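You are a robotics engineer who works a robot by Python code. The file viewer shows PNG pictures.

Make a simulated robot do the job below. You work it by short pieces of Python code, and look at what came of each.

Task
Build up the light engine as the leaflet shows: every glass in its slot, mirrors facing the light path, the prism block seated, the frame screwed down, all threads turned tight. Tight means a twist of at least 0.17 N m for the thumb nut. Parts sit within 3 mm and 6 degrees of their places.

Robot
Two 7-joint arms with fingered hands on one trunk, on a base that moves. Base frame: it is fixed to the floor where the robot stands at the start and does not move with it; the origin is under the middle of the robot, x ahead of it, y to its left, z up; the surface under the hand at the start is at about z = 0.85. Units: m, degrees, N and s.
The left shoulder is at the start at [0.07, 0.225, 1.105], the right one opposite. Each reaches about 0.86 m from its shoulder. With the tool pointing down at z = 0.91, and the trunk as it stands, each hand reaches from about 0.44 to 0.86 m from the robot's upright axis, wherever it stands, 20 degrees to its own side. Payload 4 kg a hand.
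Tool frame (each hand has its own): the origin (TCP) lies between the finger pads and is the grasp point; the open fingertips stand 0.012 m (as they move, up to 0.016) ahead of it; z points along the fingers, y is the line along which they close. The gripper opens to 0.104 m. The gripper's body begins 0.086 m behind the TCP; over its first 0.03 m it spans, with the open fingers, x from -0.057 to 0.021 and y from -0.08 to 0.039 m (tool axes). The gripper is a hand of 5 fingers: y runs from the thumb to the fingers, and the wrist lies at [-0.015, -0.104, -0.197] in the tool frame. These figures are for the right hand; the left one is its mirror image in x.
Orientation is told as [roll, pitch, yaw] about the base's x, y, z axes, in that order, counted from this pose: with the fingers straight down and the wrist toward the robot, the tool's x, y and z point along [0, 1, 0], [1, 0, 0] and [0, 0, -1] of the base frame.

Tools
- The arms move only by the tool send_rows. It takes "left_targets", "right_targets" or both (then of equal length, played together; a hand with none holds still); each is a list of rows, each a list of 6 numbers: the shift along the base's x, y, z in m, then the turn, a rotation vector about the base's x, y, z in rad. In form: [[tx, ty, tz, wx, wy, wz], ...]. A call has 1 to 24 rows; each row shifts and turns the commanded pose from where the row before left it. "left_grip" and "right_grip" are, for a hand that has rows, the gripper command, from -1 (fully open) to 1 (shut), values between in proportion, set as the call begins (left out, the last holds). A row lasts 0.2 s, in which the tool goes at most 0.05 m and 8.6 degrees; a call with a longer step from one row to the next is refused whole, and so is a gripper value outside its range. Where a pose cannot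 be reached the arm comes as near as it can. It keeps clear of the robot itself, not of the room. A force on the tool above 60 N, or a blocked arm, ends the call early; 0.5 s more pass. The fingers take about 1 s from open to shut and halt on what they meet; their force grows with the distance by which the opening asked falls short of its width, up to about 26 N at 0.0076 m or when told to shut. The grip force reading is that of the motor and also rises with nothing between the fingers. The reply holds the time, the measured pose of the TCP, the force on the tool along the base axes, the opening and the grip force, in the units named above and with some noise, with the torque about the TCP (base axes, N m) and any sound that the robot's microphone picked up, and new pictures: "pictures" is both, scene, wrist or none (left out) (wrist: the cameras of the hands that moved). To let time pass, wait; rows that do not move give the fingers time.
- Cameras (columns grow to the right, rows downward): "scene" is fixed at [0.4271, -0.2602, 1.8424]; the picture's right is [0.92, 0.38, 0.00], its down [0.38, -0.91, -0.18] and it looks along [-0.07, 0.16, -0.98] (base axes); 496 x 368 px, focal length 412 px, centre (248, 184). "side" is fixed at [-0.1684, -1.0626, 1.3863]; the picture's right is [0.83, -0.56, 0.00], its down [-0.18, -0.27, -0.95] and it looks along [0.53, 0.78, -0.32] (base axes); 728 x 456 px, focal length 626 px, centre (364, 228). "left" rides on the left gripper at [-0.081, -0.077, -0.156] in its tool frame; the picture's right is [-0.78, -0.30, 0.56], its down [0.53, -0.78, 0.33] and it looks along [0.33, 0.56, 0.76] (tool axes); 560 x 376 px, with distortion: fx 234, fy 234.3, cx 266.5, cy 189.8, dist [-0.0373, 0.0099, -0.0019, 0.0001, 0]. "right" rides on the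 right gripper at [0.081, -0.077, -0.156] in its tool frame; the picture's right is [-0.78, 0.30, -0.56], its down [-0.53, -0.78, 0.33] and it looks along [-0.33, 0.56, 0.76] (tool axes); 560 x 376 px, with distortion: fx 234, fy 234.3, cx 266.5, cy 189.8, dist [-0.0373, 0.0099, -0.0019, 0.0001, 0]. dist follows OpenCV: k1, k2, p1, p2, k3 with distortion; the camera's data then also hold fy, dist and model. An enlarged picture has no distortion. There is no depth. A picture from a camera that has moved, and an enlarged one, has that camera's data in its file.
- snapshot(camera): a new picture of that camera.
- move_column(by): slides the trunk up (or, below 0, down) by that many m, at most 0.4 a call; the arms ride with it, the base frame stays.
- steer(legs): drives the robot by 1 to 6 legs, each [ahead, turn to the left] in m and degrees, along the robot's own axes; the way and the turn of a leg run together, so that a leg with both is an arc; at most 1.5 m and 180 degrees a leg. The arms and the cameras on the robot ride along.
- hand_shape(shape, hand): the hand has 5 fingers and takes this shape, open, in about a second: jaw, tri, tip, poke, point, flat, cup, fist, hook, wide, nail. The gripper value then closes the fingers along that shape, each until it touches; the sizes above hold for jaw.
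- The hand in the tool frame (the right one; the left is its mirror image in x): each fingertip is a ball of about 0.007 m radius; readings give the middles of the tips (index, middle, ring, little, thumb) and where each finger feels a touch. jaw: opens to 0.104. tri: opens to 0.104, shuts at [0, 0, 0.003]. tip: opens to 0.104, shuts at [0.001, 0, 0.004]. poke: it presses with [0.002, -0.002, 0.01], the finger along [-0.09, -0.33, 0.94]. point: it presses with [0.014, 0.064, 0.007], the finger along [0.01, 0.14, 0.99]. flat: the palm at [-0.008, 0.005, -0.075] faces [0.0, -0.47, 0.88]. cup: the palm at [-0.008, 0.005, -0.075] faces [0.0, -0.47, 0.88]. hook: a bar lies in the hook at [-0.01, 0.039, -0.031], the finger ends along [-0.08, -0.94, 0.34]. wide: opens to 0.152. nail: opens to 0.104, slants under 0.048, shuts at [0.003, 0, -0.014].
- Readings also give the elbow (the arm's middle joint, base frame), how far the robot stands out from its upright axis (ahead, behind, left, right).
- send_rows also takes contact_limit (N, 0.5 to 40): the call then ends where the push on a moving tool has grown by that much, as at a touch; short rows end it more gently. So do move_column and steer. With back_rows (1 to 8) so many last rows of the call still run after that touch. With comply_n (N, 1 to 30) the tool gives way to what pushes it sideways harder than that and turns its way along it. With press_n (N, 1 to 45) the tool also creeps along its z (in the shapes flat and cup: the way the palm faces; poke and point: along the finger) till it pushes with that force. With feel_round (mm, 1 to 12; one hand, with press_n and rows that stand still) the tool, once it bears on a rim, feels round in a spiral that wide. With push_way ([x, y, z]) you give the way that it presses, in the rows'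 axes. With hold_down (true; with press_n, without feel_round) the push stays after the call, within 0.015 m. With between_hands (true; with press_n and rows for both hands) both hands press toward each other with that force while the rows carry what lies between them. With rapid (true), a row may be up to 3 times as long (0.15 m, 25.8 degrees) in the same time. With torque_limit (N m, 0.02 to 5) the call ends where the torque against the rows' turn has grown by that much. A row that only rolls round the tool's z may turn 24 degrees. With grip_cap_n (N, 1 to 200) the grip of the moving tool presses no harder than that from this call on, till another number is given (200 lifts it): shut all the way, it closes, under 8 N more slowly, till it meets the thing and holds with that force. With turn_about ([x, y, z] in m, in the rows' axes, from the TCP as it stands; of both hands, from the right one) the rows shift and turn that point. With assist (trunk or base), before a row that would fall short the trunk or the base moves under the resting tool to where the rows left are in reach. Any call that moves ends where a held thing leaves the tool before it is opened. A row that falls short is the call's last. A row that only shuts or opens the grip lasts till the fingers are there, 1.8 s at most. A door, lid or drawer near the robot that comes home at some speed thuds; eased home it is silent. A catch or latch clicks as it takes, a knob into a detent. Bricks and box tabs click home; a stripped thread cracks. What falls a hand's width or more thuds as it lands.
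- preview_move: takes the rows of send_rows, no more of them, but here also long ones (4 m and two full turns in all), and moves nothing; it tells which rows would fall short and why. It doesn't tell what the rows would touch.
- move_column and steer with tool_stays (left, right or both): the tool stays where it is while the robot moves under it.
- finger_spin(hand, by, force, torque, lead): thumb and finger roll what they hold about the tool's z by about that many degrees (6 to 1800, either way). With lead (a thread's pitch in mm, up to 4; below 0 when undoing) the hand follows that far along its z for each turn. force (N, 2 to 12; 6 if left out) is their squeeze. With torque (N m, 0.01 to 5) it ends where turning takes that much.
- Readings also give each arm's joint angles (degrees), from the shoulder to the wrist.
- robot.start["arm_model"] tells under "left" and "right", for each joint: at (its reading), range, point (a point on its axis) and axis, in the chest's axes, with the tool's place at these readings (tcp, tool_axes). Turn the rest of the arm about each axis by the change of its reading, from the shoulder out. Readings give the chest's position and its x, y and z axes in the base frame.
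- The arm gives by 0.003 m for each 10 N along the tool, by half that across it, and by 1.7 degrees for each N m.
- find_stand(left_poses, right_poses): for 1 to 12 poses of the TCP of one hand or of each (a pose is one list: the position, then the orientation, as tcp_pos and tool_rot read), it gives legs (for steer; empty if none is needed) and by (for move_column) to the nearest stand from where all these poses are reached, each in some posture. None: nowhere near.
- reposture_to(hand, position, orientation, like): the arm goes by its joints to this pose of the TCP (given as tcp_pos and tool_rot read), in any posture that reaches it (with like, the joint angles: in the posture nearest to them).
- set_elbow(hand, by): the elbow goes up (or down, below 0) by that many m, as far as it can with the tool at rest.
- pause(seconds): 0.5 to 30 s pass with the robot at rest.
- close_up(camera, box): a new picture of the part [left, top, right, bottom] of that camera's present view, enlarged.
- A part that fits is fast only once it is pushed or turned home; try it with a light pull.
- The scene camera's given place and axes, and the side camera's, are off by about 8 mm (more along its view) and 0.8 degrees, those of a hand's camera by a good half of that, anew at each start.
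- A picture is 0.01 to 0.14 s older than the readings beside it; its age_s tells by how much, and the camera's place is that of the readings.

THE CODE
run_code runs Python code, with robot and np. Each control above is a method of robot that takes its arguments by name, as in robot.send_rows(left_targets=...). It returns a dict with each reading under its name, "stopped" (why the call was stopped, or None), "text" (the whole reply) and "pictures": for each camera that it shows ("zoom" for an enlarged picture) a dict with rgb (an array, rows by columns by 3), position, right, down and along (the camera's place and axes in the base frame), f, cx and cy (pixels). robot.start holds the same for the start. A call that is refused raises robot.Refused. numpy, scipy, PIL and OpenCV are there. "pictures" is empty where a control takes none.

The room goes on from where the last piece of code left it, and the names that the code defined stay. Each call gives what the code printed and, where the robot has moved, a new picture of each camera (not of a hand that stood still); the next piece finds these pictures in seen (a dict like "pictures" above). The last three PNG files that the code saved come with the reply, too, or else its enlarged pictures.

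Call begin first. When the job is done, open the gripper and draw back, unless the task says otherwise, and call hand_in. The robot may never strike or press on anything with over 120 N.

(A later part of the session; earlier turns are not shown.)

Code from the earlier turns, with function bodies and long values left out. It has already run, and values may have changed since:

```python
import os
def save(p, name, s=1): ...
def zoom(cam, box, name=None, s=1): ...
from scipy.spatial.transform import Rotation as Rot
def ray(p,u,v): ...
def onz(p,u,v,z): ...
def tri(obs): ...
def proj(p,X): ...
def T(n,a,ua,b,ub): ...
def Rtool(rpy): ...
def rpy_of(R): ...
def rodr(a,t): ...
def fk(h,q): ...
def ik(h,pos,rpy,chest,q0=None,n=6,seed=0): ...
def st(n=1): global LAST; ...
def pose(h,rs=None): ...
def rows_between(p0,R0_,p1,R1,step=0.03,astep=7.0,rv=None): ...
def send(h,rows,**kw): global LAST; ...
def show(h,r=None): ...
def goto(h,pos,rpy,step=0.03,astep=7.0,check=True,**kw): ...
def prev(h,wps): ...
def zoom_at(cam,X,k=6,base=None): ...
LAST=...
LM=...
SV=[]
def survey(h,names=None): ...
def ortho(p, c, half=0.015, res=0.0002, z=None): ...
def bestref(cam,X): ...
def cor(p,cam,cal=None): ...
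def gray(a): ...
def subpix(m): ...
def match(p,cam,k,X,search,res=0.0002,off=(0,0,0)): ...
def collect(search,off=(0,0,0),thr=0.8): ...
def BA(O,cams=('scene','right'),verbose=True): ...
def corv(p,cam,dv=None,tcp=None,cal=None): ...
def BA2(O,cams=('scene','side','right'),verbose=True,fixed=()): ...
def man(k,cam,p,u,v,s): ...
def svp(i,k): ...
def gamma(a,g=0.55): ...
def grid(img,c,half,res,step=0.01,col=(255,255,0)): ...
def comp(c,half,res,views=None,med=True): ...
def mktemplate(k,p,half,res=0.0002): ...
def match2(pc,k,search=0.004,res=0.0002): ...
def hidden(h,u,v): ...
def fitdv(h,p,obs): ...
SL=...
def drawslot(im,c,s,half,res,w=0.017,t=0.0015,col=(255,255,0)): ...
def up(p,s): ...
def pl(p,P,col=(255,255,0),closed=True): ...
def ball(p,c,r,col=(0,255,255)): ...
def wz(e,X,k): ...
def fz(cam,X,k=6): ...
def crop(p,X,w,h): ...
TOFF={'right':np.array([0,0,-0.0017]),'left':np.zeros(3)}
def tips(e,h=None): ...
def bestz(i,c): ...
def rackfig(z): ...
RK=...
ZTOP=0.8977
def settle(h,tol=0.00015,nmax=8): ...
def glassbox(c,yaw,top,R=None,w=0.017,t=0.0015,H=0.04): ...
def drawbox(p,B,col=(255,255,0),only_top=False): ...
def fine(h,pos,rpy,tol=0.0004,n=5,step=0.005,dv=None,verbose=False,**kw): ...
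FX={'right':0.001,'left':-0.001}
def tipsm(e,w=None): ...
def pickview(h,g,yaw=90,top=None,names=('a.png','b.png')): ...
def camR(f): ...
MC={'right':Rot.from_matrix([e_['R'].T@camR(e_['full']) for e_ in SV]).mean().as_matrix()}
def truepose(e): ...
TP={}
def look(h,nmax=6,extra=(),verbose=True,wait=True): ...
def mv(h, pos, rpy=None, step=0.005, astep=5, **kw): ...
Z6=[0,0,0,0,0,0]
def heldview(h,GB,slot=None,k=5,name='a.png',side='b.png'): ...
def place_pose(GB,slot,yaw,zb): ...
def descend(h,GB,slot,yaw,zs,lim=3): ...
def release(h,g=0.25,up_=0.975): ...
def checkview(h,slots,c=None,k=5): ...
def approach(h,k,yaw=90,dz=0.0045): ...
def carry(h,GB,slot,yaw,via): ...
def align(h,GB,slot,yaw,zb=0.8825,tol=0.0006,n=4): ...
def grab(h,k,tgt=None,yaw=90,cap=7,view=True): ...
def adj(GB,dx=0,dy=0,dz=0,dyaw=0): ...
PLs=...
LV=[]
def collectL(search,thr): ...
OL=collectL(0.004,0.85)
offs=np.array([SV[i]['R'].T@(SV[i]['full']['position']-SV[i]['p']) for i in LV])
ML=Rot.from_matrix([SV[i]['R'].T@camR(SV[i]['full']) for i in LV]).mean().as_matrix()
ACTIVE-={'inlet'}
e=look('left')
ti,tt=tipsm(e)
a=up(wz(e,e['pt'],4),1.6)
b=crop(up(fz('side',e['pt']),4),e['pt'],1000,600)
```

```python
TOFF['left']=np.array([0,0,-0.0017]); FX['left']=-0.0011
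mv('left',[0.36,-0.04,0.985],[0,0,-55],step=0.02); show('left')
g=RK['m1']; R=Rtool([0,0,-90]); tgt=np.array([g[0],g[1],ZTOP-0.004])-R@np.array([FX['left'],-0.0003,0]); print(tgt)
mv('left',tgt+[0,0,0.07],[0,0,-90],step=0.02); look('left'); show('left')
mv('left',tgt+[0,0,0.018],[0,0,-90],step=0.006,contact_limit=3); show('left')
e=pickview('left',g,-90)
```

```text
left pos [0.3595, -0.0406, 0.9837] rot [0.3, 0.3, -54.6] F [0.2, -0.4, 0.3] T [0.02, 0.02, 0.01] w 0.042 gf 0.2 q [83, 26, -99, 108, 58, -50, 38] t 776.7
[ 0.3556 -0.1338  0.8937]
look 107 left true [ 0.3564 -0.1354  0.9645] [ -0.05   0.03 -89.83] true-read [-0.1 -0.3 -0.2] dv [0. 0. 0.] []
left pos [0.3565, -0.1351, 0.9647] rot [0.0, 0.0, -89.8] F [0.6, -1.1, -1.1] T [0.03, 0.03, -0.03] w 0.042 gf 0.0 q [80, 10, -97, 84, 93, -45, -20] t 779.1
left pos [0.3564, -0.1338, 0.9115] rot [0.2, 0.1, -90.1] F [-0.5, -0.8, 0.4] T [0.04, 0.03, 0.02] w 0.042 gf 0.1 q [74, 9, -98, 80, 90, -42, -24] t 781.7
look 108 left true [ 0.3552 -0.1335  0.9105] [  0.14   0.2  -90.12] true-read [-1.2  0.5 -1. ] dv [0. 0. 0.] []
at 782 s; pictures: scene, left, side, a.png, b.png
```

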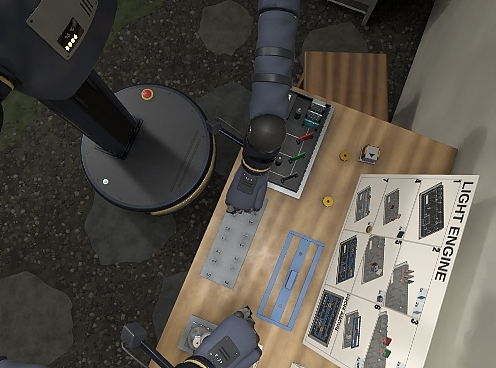

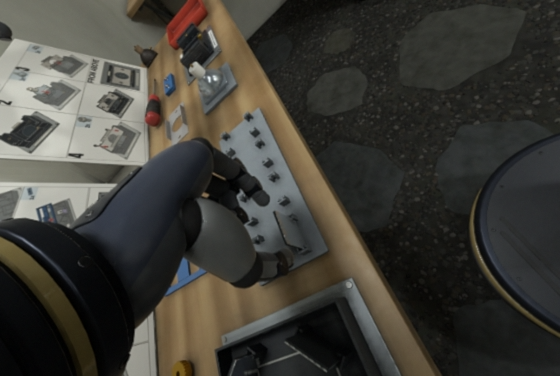

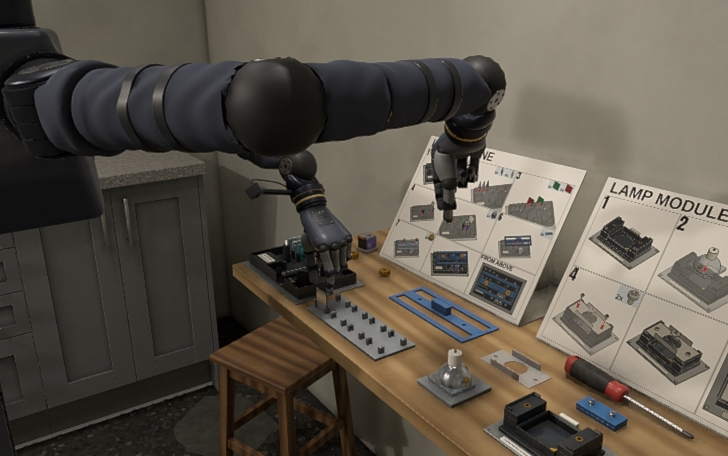

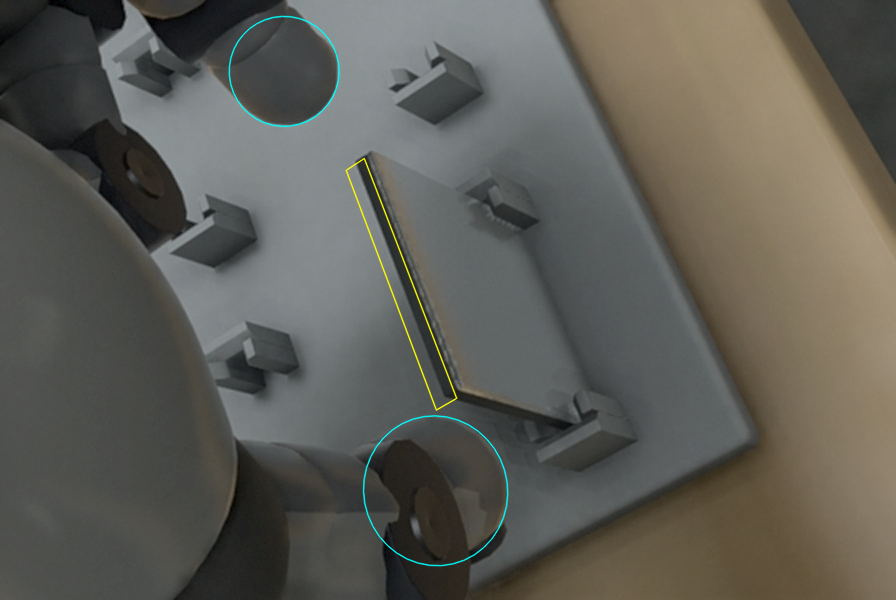

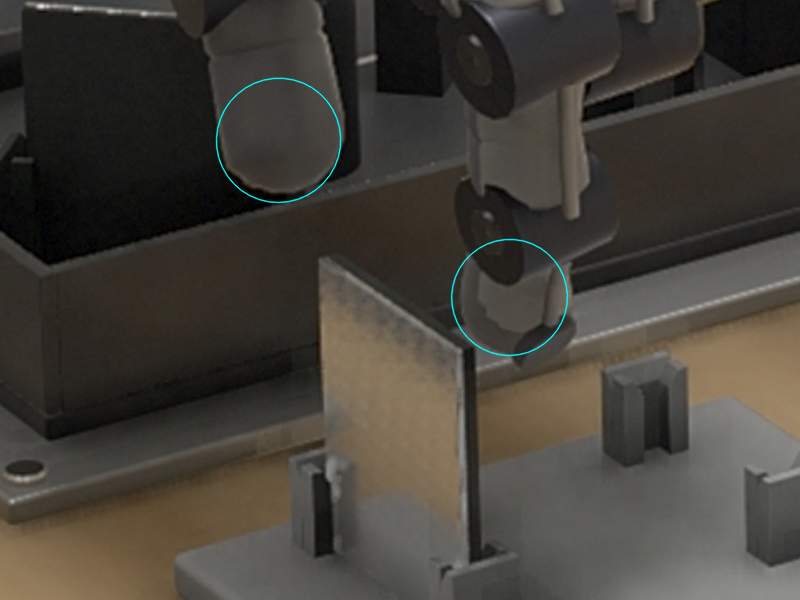

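```python
TP['left']=(TP['left'][0]+np.array([0.0008,0.0005,0.0008]),TP['left'][1])
mv('left',tgt,[0,0,-90],step=0.002,contact_limit=3); show('left')
e=pickview('left',g,-90)
```

```text
left pos [0.3553, -0.1337, 0.8925] rot [0.1, 0.0, -90.1] F [0.8, -0.4, 0.3] T [-0.01, -0.01, -0.03] w 0.042 gf 0.1 q [73, 8, -100, 78, 91, -40, -25] t 784.5
look 109 left true [ 0.3552 -0.1337  0.8939] [  0.11   0.08 -90.05] true-read [-0.2 -0.1  1. ] dv [0. 0. 0.] []
at 785 s; pictures: scene, left, side, a.png, b.png
```

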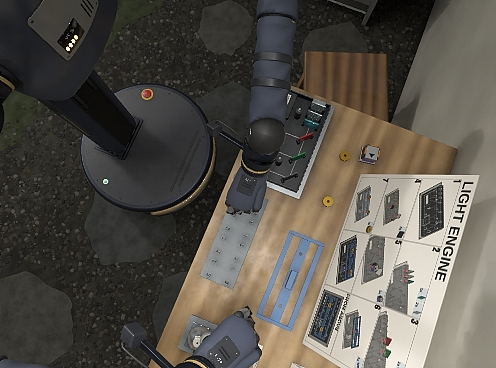

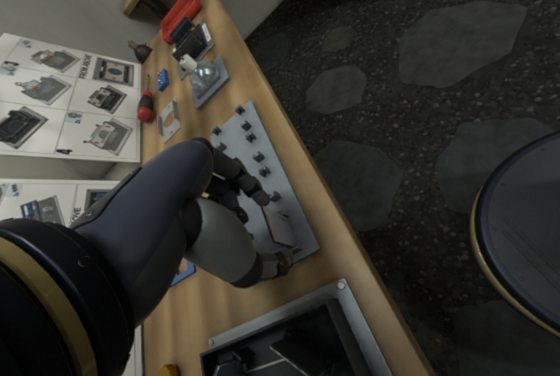

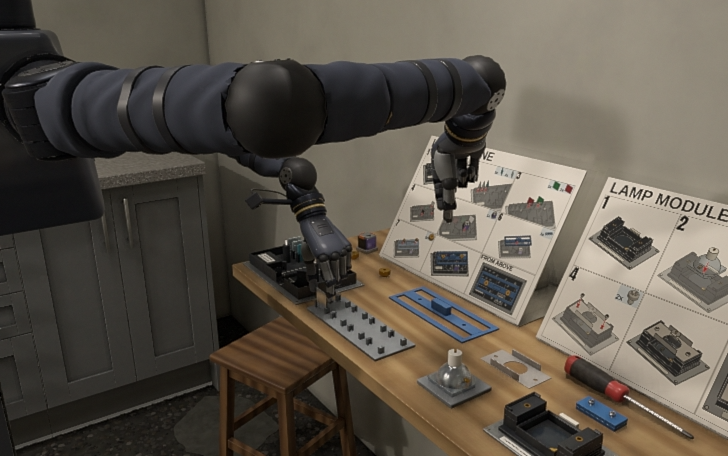

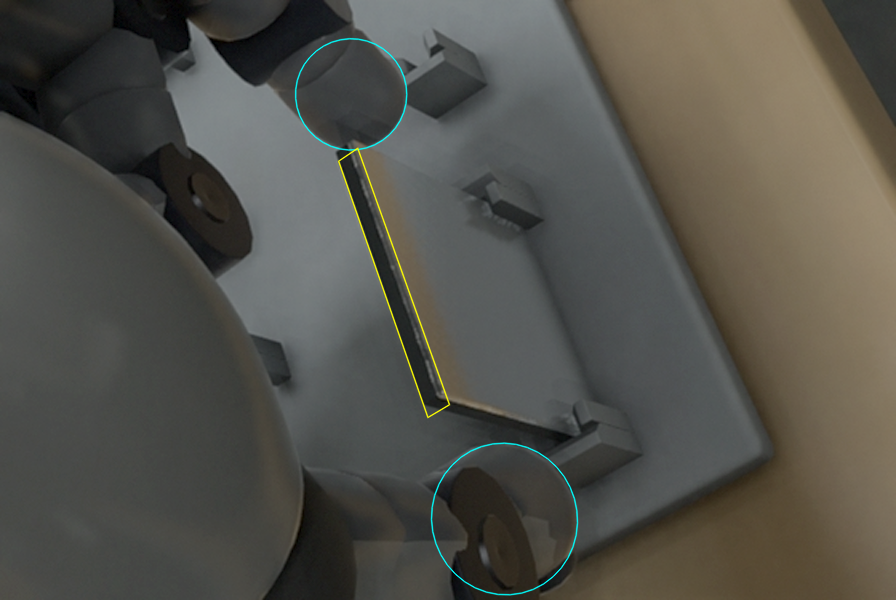

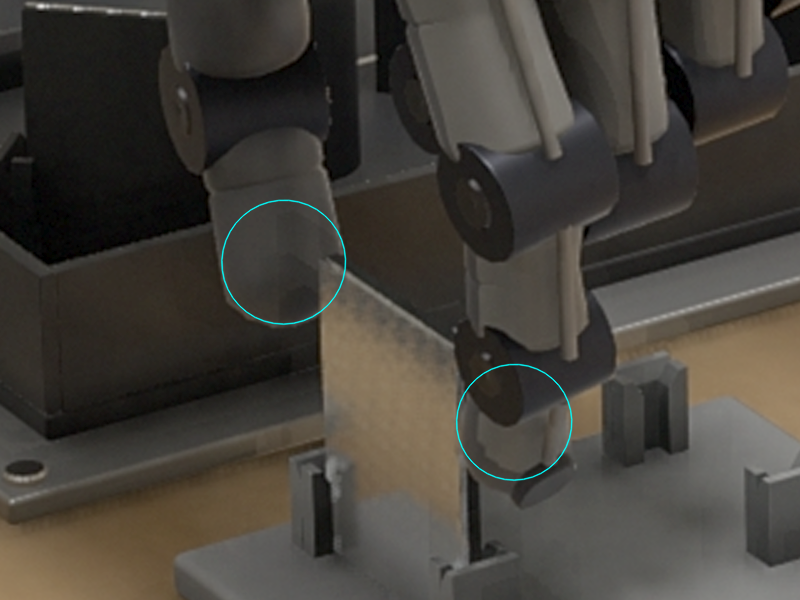

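```python
TP['left']=(TP['left'][0]+np.array([0,0.001,0]),TP['left'][1])
mv('left',tgt+[0,0.0001,0],[0,0,-90],step=0.001)
send('left',[Z6]*4,grip=1,grip_cap_n=7); show('left'); print(LAST.get('left_touch'))
assert 0.025<LAST['left_grip_width']<0.036
e=pickview('left',g,-90,names=('c.png','d.png'))
GB=(glassbox(RK['m1'],-90,ZTOP)-e['pt'])@e['Rt']; print(GB[4:].mean(0)*1000)
p=e['pt'].copy()
s=mv('left',p+[0,0,0.018],step=0.003,contact_limit=4)
if not s: mv('left',p+[0,0,0.08],step=0.008)
show('left')
e=heldview('left',GB)
```

```text
left pos [0.3556, -0.1345, 0.8926] rot [-0.2, 0.0, -90.1] F [0.0, -0.2, -0.9] T [0.01, 0.0, -0.01] w 0.029 gf 7.4 q [73, 8, -99, 78, 91, -41, -26] t 787.4
[[0.0, 0.0156, 0.0041], None, None, None, [0.0, -0.0181, 0.0029]]
look 110 left true [ 0.3553 -0.1346  0.8917] [ -0.23  -0.16 -90.14] true-read [-0.3 -0.2 -0.9] dv [0. 0. 0.] []
[-0.6428 -1.2303 33.99  ]
left pos [0.3555, -0.135, 0.9724] rot [-0.2, -0.1, -90.1] F [-0.6, 0.7, 0.7] T [0.0, -0.04, -0.04] w 0.0289 gf 6.4 q [80, 10, -96, 84, 93, -46, -20] t 791.5
look 111 left true [ 0.3544 -0.1345  0.9724] [ -0.27  -0.01 -90.05] true-read [-1.1  0.1 -0.4] dv [0. 0. 0.] []
glass bottom centre [ 0.3536 -0.1333  0.9385] top centre [ 0.3536 -0.1334  0.9785]
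at 792 s; pictures: scene, left, side, d.png, a.png, b.png
```

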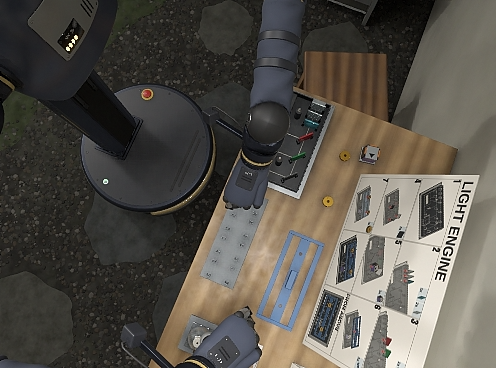

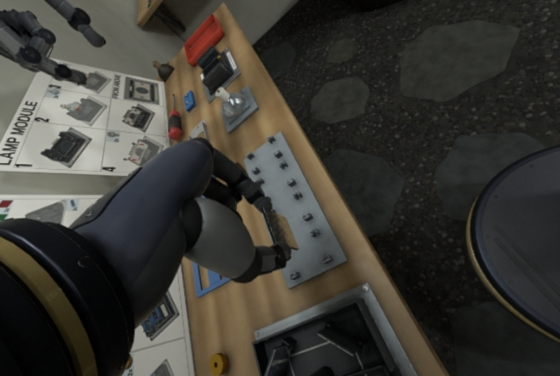

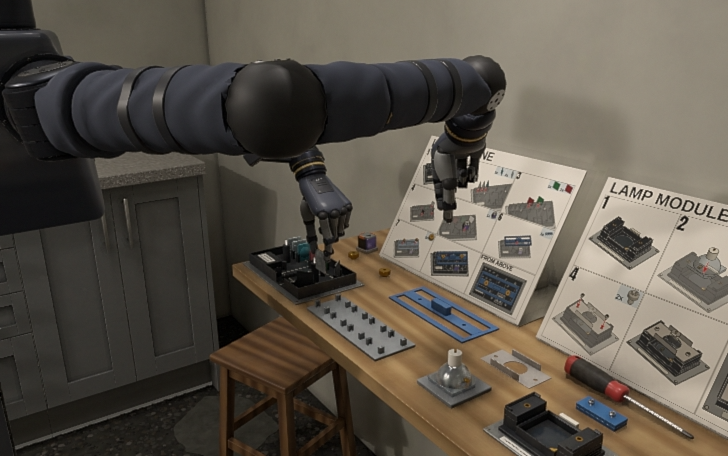

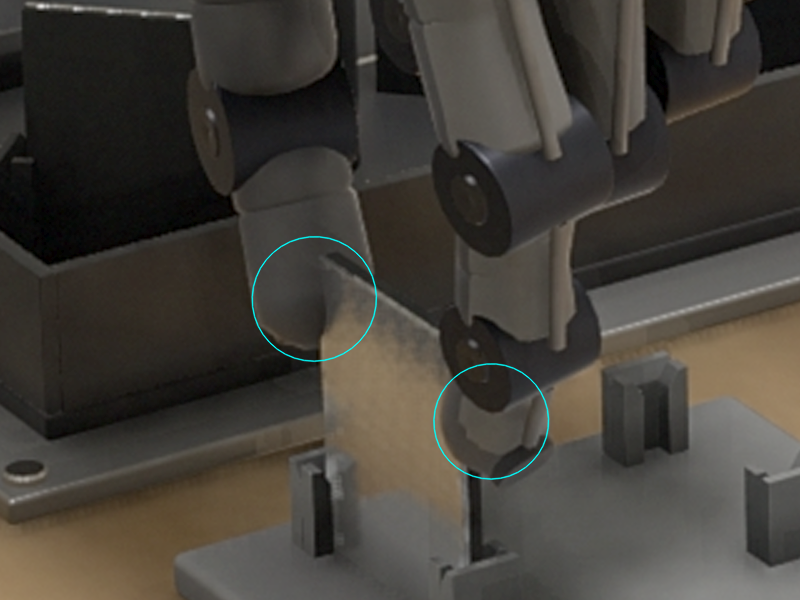

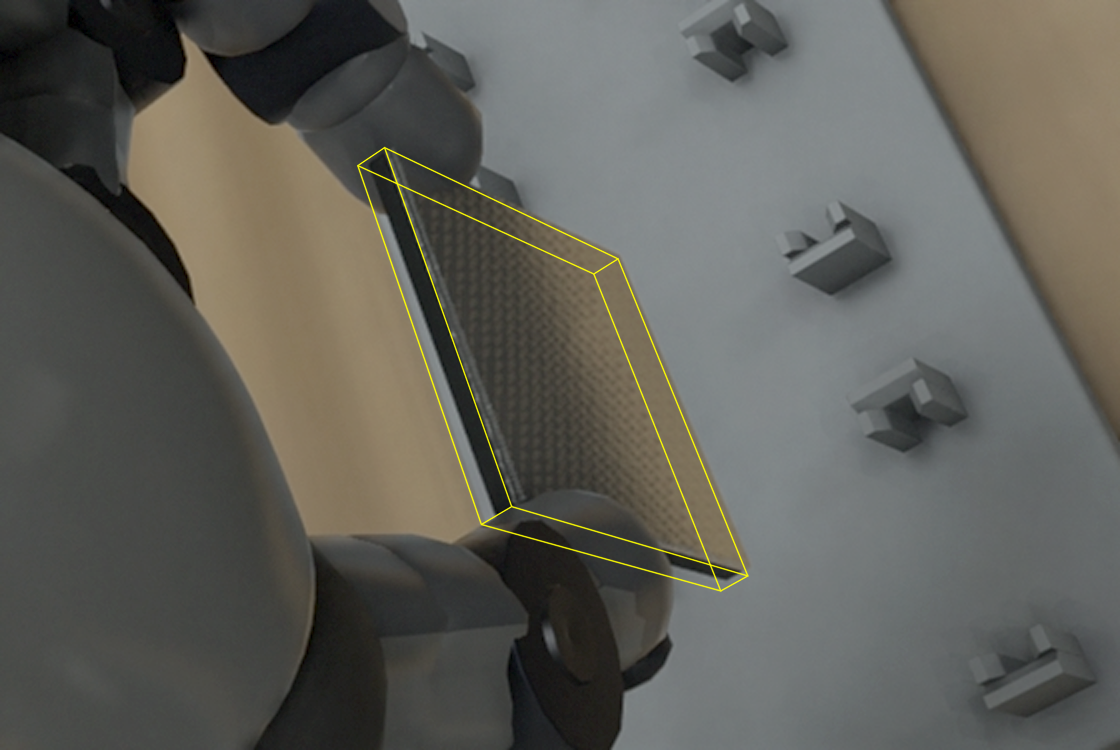

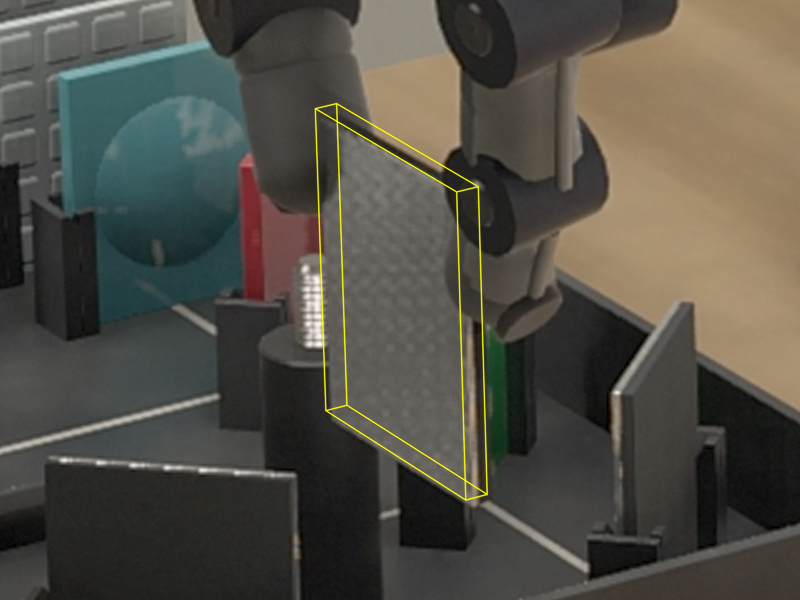

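```python
GB=adj(GB,0,0.6,1.1,0)
slot=SL['mC']
mv('left',[0.365,-0.02,0.98],[0,0,-30],step=0.02); show('left'); look('left')
prev('left',[list(place_pose(GB,slot,45,0.94))+[0,0,45],list(place_pose(GB,slot,45,0.86))+[0,0,45]])
e=carry('left',GB,slot,45,[])
```

```text
left pos [0.3655, -0.0209, 0.9797] rot [0.2, -0.3, -29.8] F [-0.2, 0.1, 0.9] T [-0.02, -0.01, -0.01] w 0.0284 gf 7.3 q [80, 26, -97, 113, 42, -66, 68] t 795.0
look 112 left true [ 0.3652 -0.0207  0.9802] [  0.38  -0.26 -29.85] true-read [-0.4  0.4  0.8] dv [-0.7  0.5 -0.1] ['X', 'label']
every row is in reach
left fingertips at the last pose, as now bent (base frame): [[0.384, 0.08, 0.892], [0.362, 0.068, 0.954], [0.348, 0.079, 0.961], [0.34, 0.088, 0.967], [0.354, 0.048, 0.893]]
left pos [0.3704, 0.066, 0.9744] rot [-0.4, 0.0, 45.2] F [0.6, 0.1, -0.6] T [0.02, 0.01, 0.01] w 0.0284 gf 7.3 q [81, 18, -98, 107, 51, -108, 133] t 798.9
look 113 left true [0.3699 0.0653 0.9755] [-0.34  0.03 44.97] true-read [-0.5 -0.4  1.1] dv [-1.1  0.   0.3] ['X', 'C', 'nut2', 'nut1', 'prism']
left pos [0.3721, 0.0646, 0.9213] rot [0.1, -0.1, 44.9] F [-0.6, 0.4, -0.4] T [-0.05, 0.0, -0.02] w 0.0284 gf 6.9 q [79, 16, -106, 103, 49, -102, 136] t 802.1
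look 114 left true [0.3697 0.064  0.9214] [ 0.16 -0.19 44.91] true-read [-2.4 -0.4  0.1] dv [-0.1 -1.2  0.2] ['X', 'C', 'nut2', 'nut1', 'prism']
glass bottom centre [0.3697 0.0633 0.8863] top centre [0.3699 0.0631 0.9263]
at 803 s; pictures: scene, left, side, a.png, b.png
```

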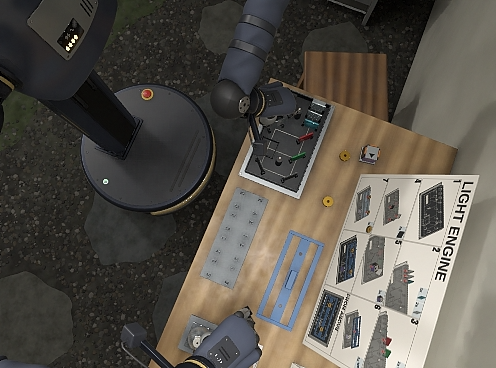

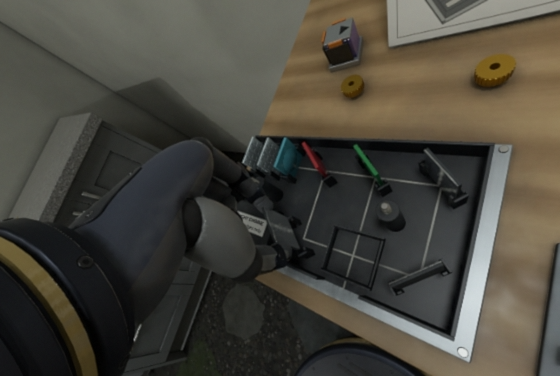

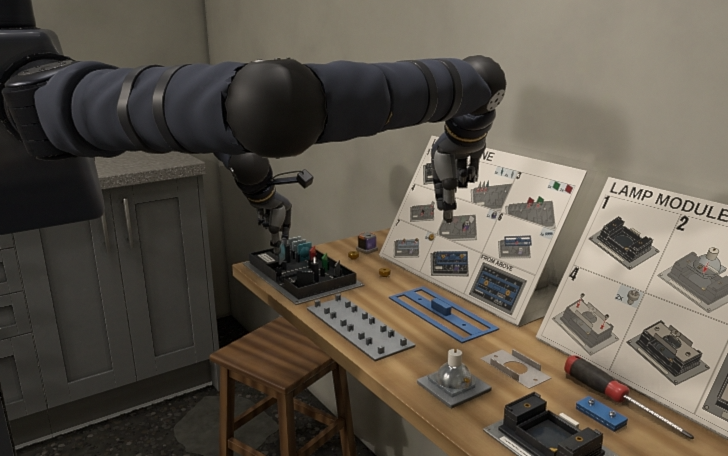

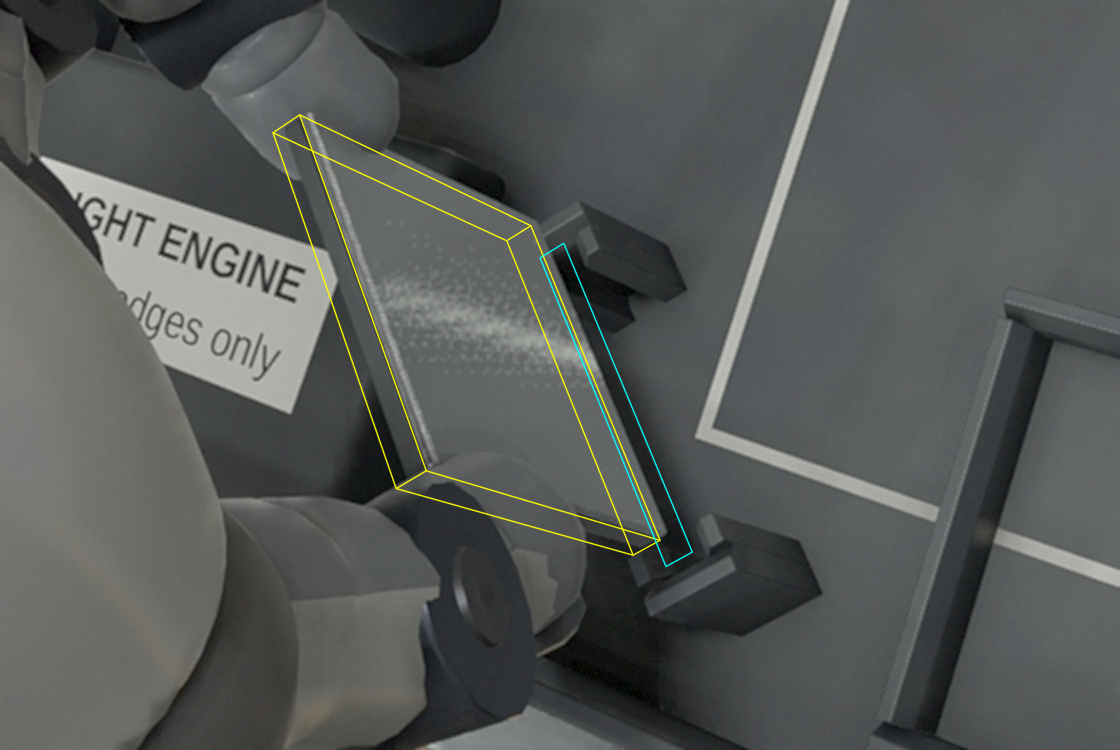

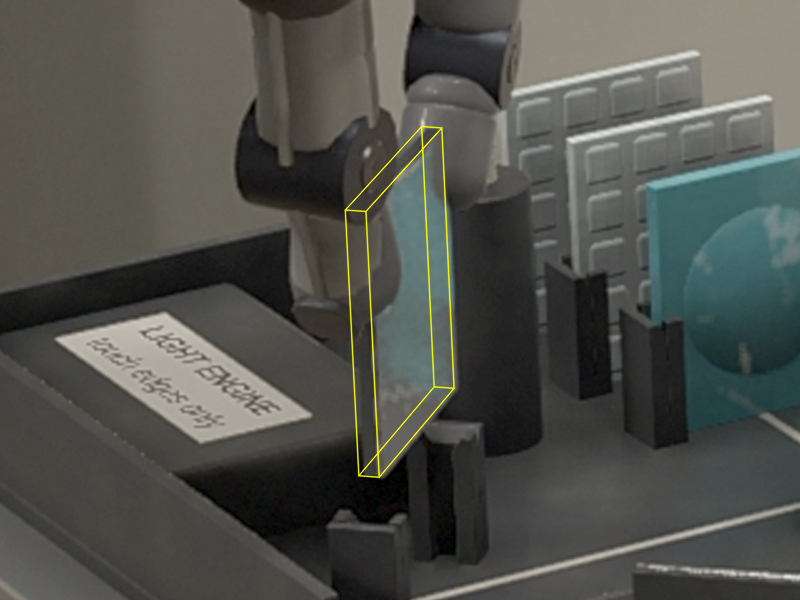

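```python
GB=adj(GB,-0.7,0.4,0,0); yaw=45
align('left',GB,slot,yaw,tol=0.0007)
e=heldview('left',GB,slot,name='c.png',side=None)
s=descend('left',GB,slot,yaw,[0.872,0.862])
e=heldview('left',GB,slot,k=4)
```

```text
align err [0.3 0.7] zb 0.882 ['X', 'C', 'nut2', 'nut1']
  align err [-0.6 -0.5] zb 0.8831 ['X', 'C', 'nut2', 'nut1', 'prism']
  align err [ 0.  -0.4] zb 0.8821 ['X', 'C', 'nut2', 'nut1', 'prism']
look 118 left true [0.3686 0.0641 0.9172] [-0.23  0.02 45.46] true-read [-0.7  0.4 -0. ] dv [-0.5 -0.5 -0.1] ['X', 'C', 'nut2', 'nut1', 'prism']
glass bottom centre [0.3695 0.0629 0.8821] top centre [0.3696 0.063  0.9221]
zb 0.872 F [-0.2, 0.06, 0.25] z 0.9058 w 0.0276 
zb 0.862 F [-0.02, 0.04, -0.27] z 0.8959 w 0.0293 
look 119 left true [0.3695 0.0645 0.8973] [ 0.08 -0.08 44.62] true-read [0.3 0.3 1.4] dv [-0.6  0.5  0.3] ['X', 'nut2', 'nut1']
glass bottom centre [0.3703 0.0634 0.8622] top centre [0.3704 0.0633 0.9022]
at 811 s; pictures: scene, left, side, c.png, a.png, b.png
```

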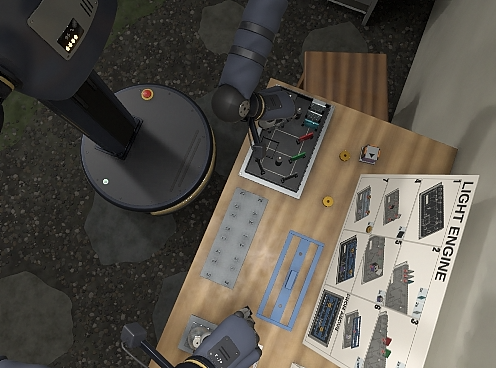

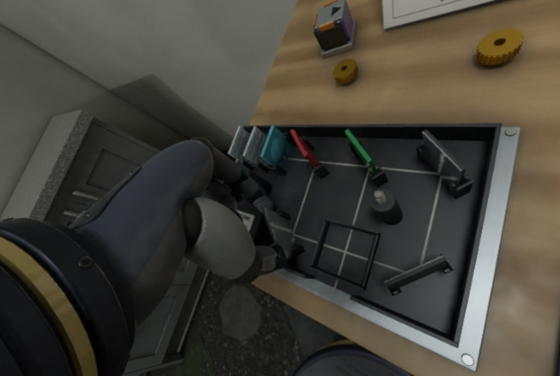

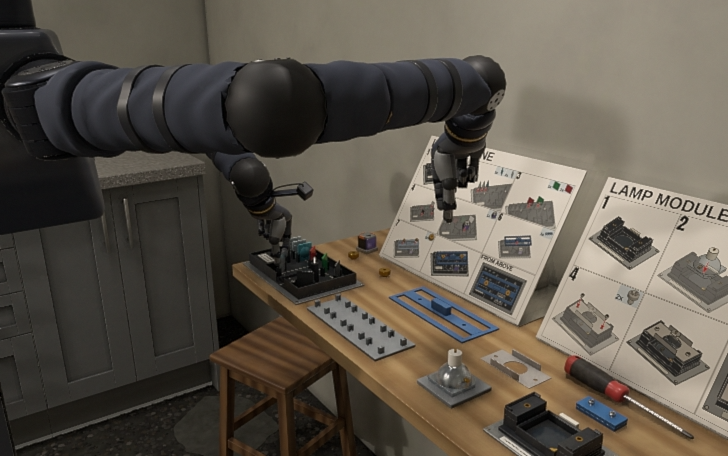

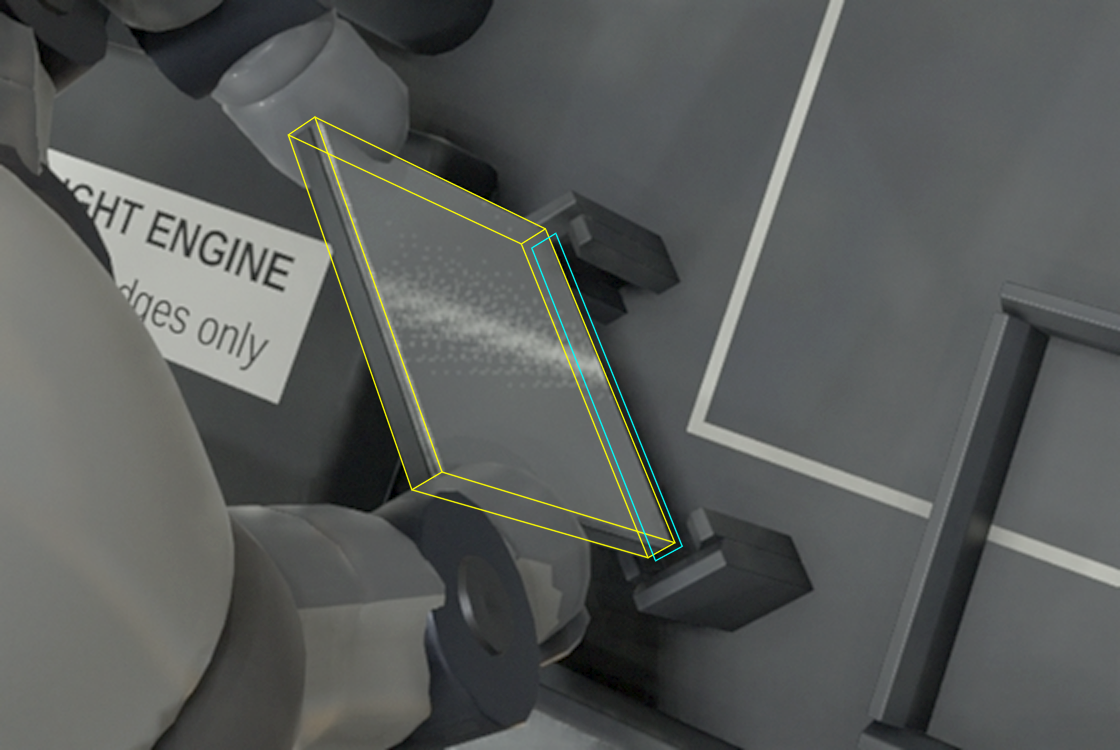

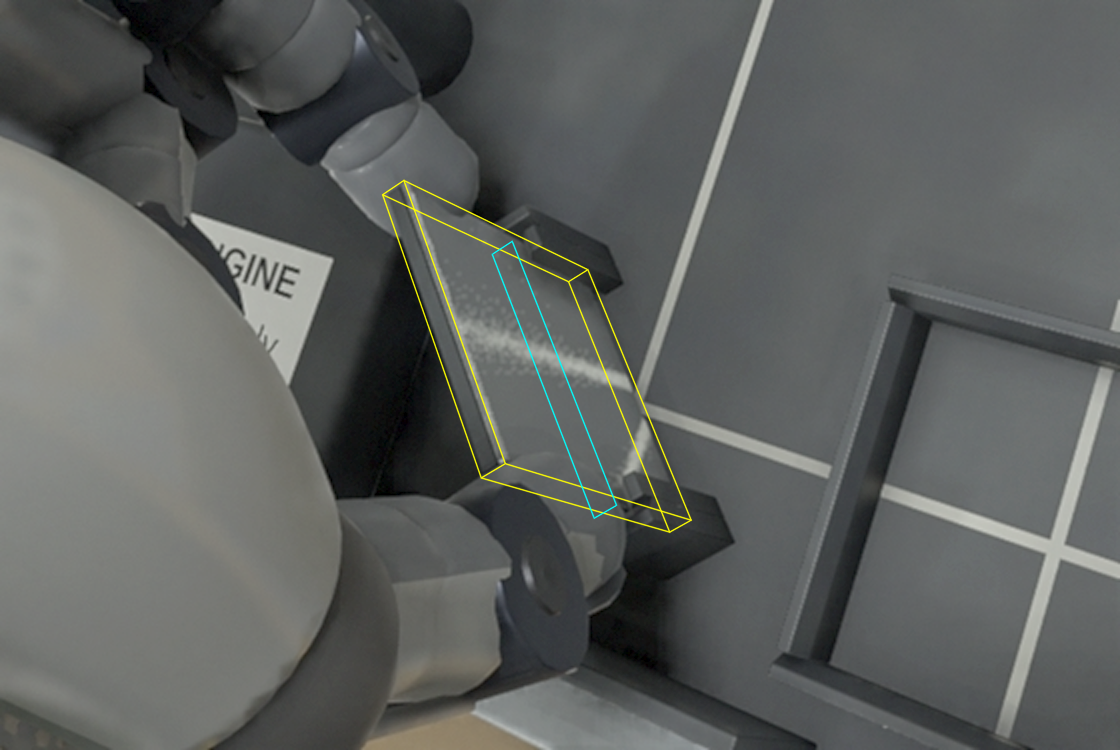

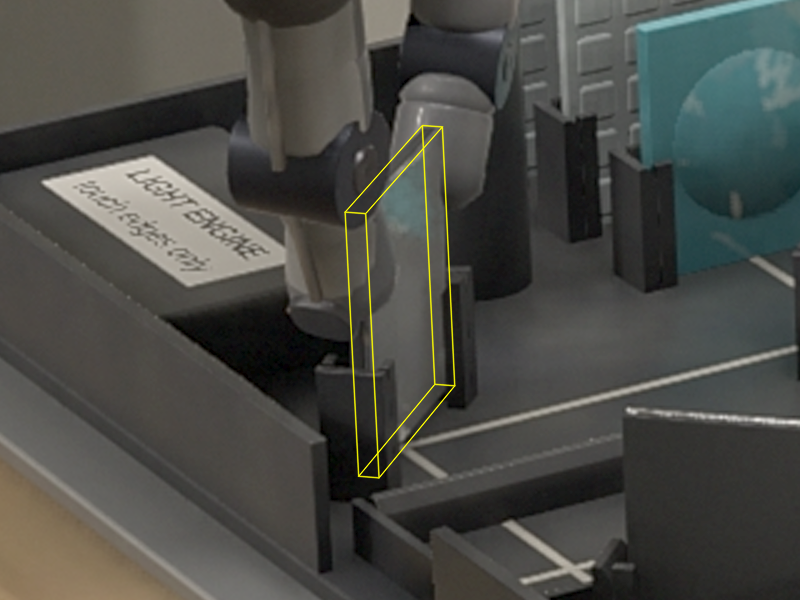

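```python
descend('left',GB,slot,45,[0.8606],lim=2)
release('left',0.25)
ACTIVE-={'C'}
e=checkview('left',['mC'],k=4.5); os.replace('a.png','c.png')
PC=np.array([0.605,0.0851]); PY=8.1
def rect(c,yaw,hx,hy,z):
    d=np.array([np.cos(np.radians(yaw)),np.sin(np.radians(yaw)),0]); n=np.array([-d[1],d[0],0]); c=np.array([c[0],c[1],z])
    return np.array([c+sx*hx*d+sy*hy*n for sx,sy in [(1,1),(1,-1),(-1,-1),(-1,1)]])
prev('left',[[0.48,0.08,0.99,0,0,15],[0.605,0.085,0.96,0,0,8.1],[0.605,0.085,0.884,0,0,8.1]])
mv('left',[0.48,0.08,0.99],[0,0,15],step=0.02,grip=0.05)
mv('left',[0.60,0.11,0.97],[0,0,8.1],step=0.02); show('left')
e=look('left')
a=up(wz(e,[PC[0],PC[1],0.875],4.5),2); a['rgb']=gamma(a['rgb'],0.7)
b=crop(up(fz('side',[PC[0],PC[1],0.875]),3.5),[PC[0],PC[1],0.875],900,700); b['rgb']=gamma(b['rgb'],0.65)
for q in (a,b):
    pl(q,rect(PC,PY,0.0138,0.015,0.8914)); pl(q,rect(PC,PY,0.019,0.019,0.8517),(0,255,255)); pl(q,rect(PC,PY,0.019,0.019,0.8587),(255,0,255))
save(a,'a.png'); save(b,'b.png')
```

```text
zb 0.8606 F [0.28, 0.21, -0.32] z 0.8935 w 0.0293 
left pos [0.3696, 0.0651, 0.8935] rot [0.1, 0.0, 45.1] F [0.1, 0.3, -0.8] T [-0.01, -0.02, 0.0] w 0.0382 gf 0.0 q [76, 16, -107, 100, 46, -100, 137] t 814.8
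left pos [0.3682, 0.0654, 0.974] rot [0.1, 0.0, 45.1] F [0.6, 0.2, 0.1] T [0.01, 0.0, -0.02] w 0.0382 gf 0.0 q [85, 17, -104, 107, 56, -104, 137] t 818.3
look 120 left true [0.3678 0.0644 0.9753] [ 0.09 -0.12 45.12] true-read [-0.4 -0.7  1.2] dv [-1.2 -0.8  0.4] ['X', 'label', 'nut2', 'nut1', 'prism']
every row is in reach
left fingertips at the last pose, as now bent (base frame): [[0.632, 0.088, 0.88], [0.6, 0.092, 0.932], [0.595, 0.108, 0.939], [0.592, 0.119, 0.946], [0.579, 0.08, 0.882]]
left pos [0.6011, 0.1083, 0.969] rot [-0.1, 0.2, 8.3] F [-0.2, -1.1, 0.1] T [-0.01, 0.03, -0.01] w 0.045 gf 0.1 q [87, 18, -105, 64, 59, -56, 69] t 822.6
look 121 left true [0.5998 0.1093 0.9693] [-0.02  0.25  8.26] true-read [-1.   1.3  0.5] dv [-0.7 -0.9  0.8] ['prism', 'nut1', 'nut2']
at 823 s; pictures: scene, left, side, c.png, a.png, b.png
```

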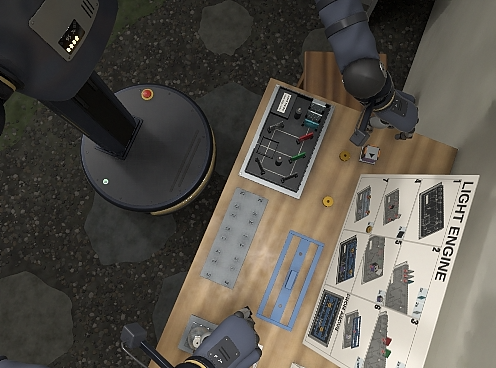

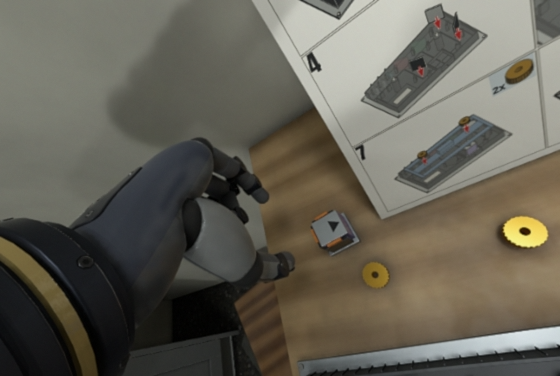

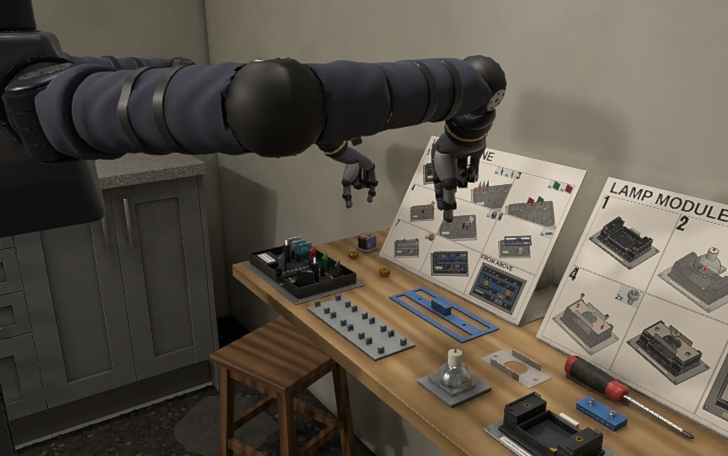

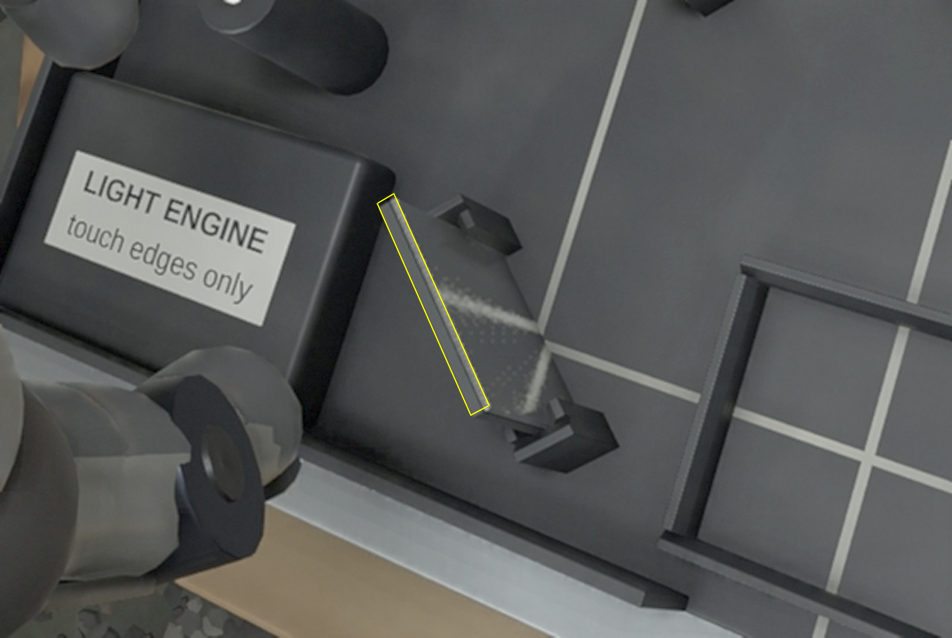

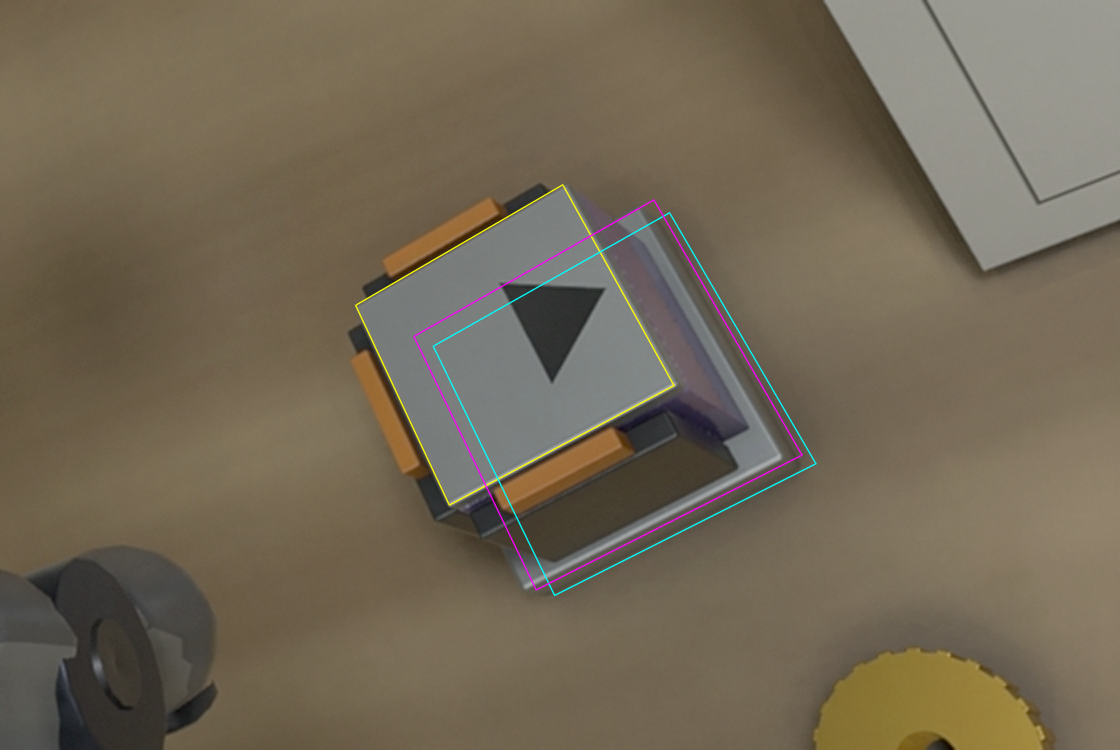

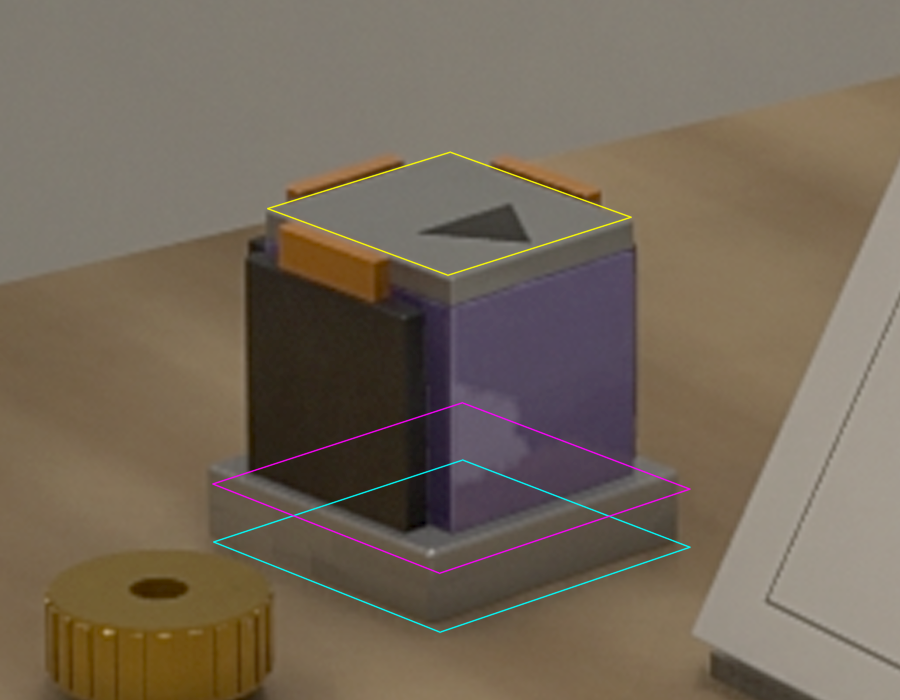

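```python
nn=np.array([-np.sin(np.radians(PY)),np.cos(np.radians(PY))]); PB=PC+0.0013*nn
R=Rtool([0,0,PY]); tgt=np.array([PB[0],PB[1],0.8845])-R@np.array([FX['left'],-0.0003,0])
mv('left',tgt+[0,0,0.03],[0,0,PY],step=0.01); look('left')
mv('left',tgt+[0,0,0.022],[0,0,PY],step=0.003,contact_limit=3)
mv('left',tgt,[0,0,PY],step=0.003,contact_limit=3); show('left'); print(tgt)
def prismview(pts=None):
    e=look('left'); ti,tt=tipsm(e)
    P=pts if pts is not None else None
    W=[rect(PC,PY,0.0138,0.015,0.8914),rect(PB,PY,0.019,0.019,0.8597),rect(PB,PY,0.019,0.019,0.8517)] if P is None else [e['pt']+x@e['Rt'].T for x in P]
    c=W[0].mean(0)-[0,0,0.018]
    a=up(wz(e,c,4),2); a['rgb']=gamma(a['rgb'],0.65)
    b=crop(up(fz('side',c),3),c,900,700); b['rgb']=gamma(b['rgb'],0.6)
    for q in (a,b):
        pl(q,W[0]); pl(q,W[1],(255,0,255)); pl(q,W[2],(0,255,255))
    save(a,'a.png'); save(b,'b.png'); print('foot centre',W[2].mean(0)); return e,W
e,W=prismview()
```

```text
look 122 left true [0.6043 0.0882 0.9145] [ 0.09 -0.14  7.75] true-read [0.2 0.1 0.6] dv [-0.5  0.5  1.2] ['nut2', 'nut1']
left pos [0.6063, 0.0881, 0.8843] rot [0.1, -0.3, 8.3] F [0.0, -0.1, 0.4] T [0.04, 0.03, -0.01] w 0.045 gf 0.0 q [78, 10, -106, 51, 54, -49, 71] t 828.2
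[0.605  0.0875 0.8845]
look 123 left true [0.6051 0.0884 0.8851] [ 0.02 -0.2   8.22] true-read [-1.   0.6  0.8] dv [ 0.7 -0.1  0.4] ['nut2', 'nut1']
foot centre [0.6048 0.0864 0.8517]
at 829 s; pictures: scene, left, side, a.png, b.png
```

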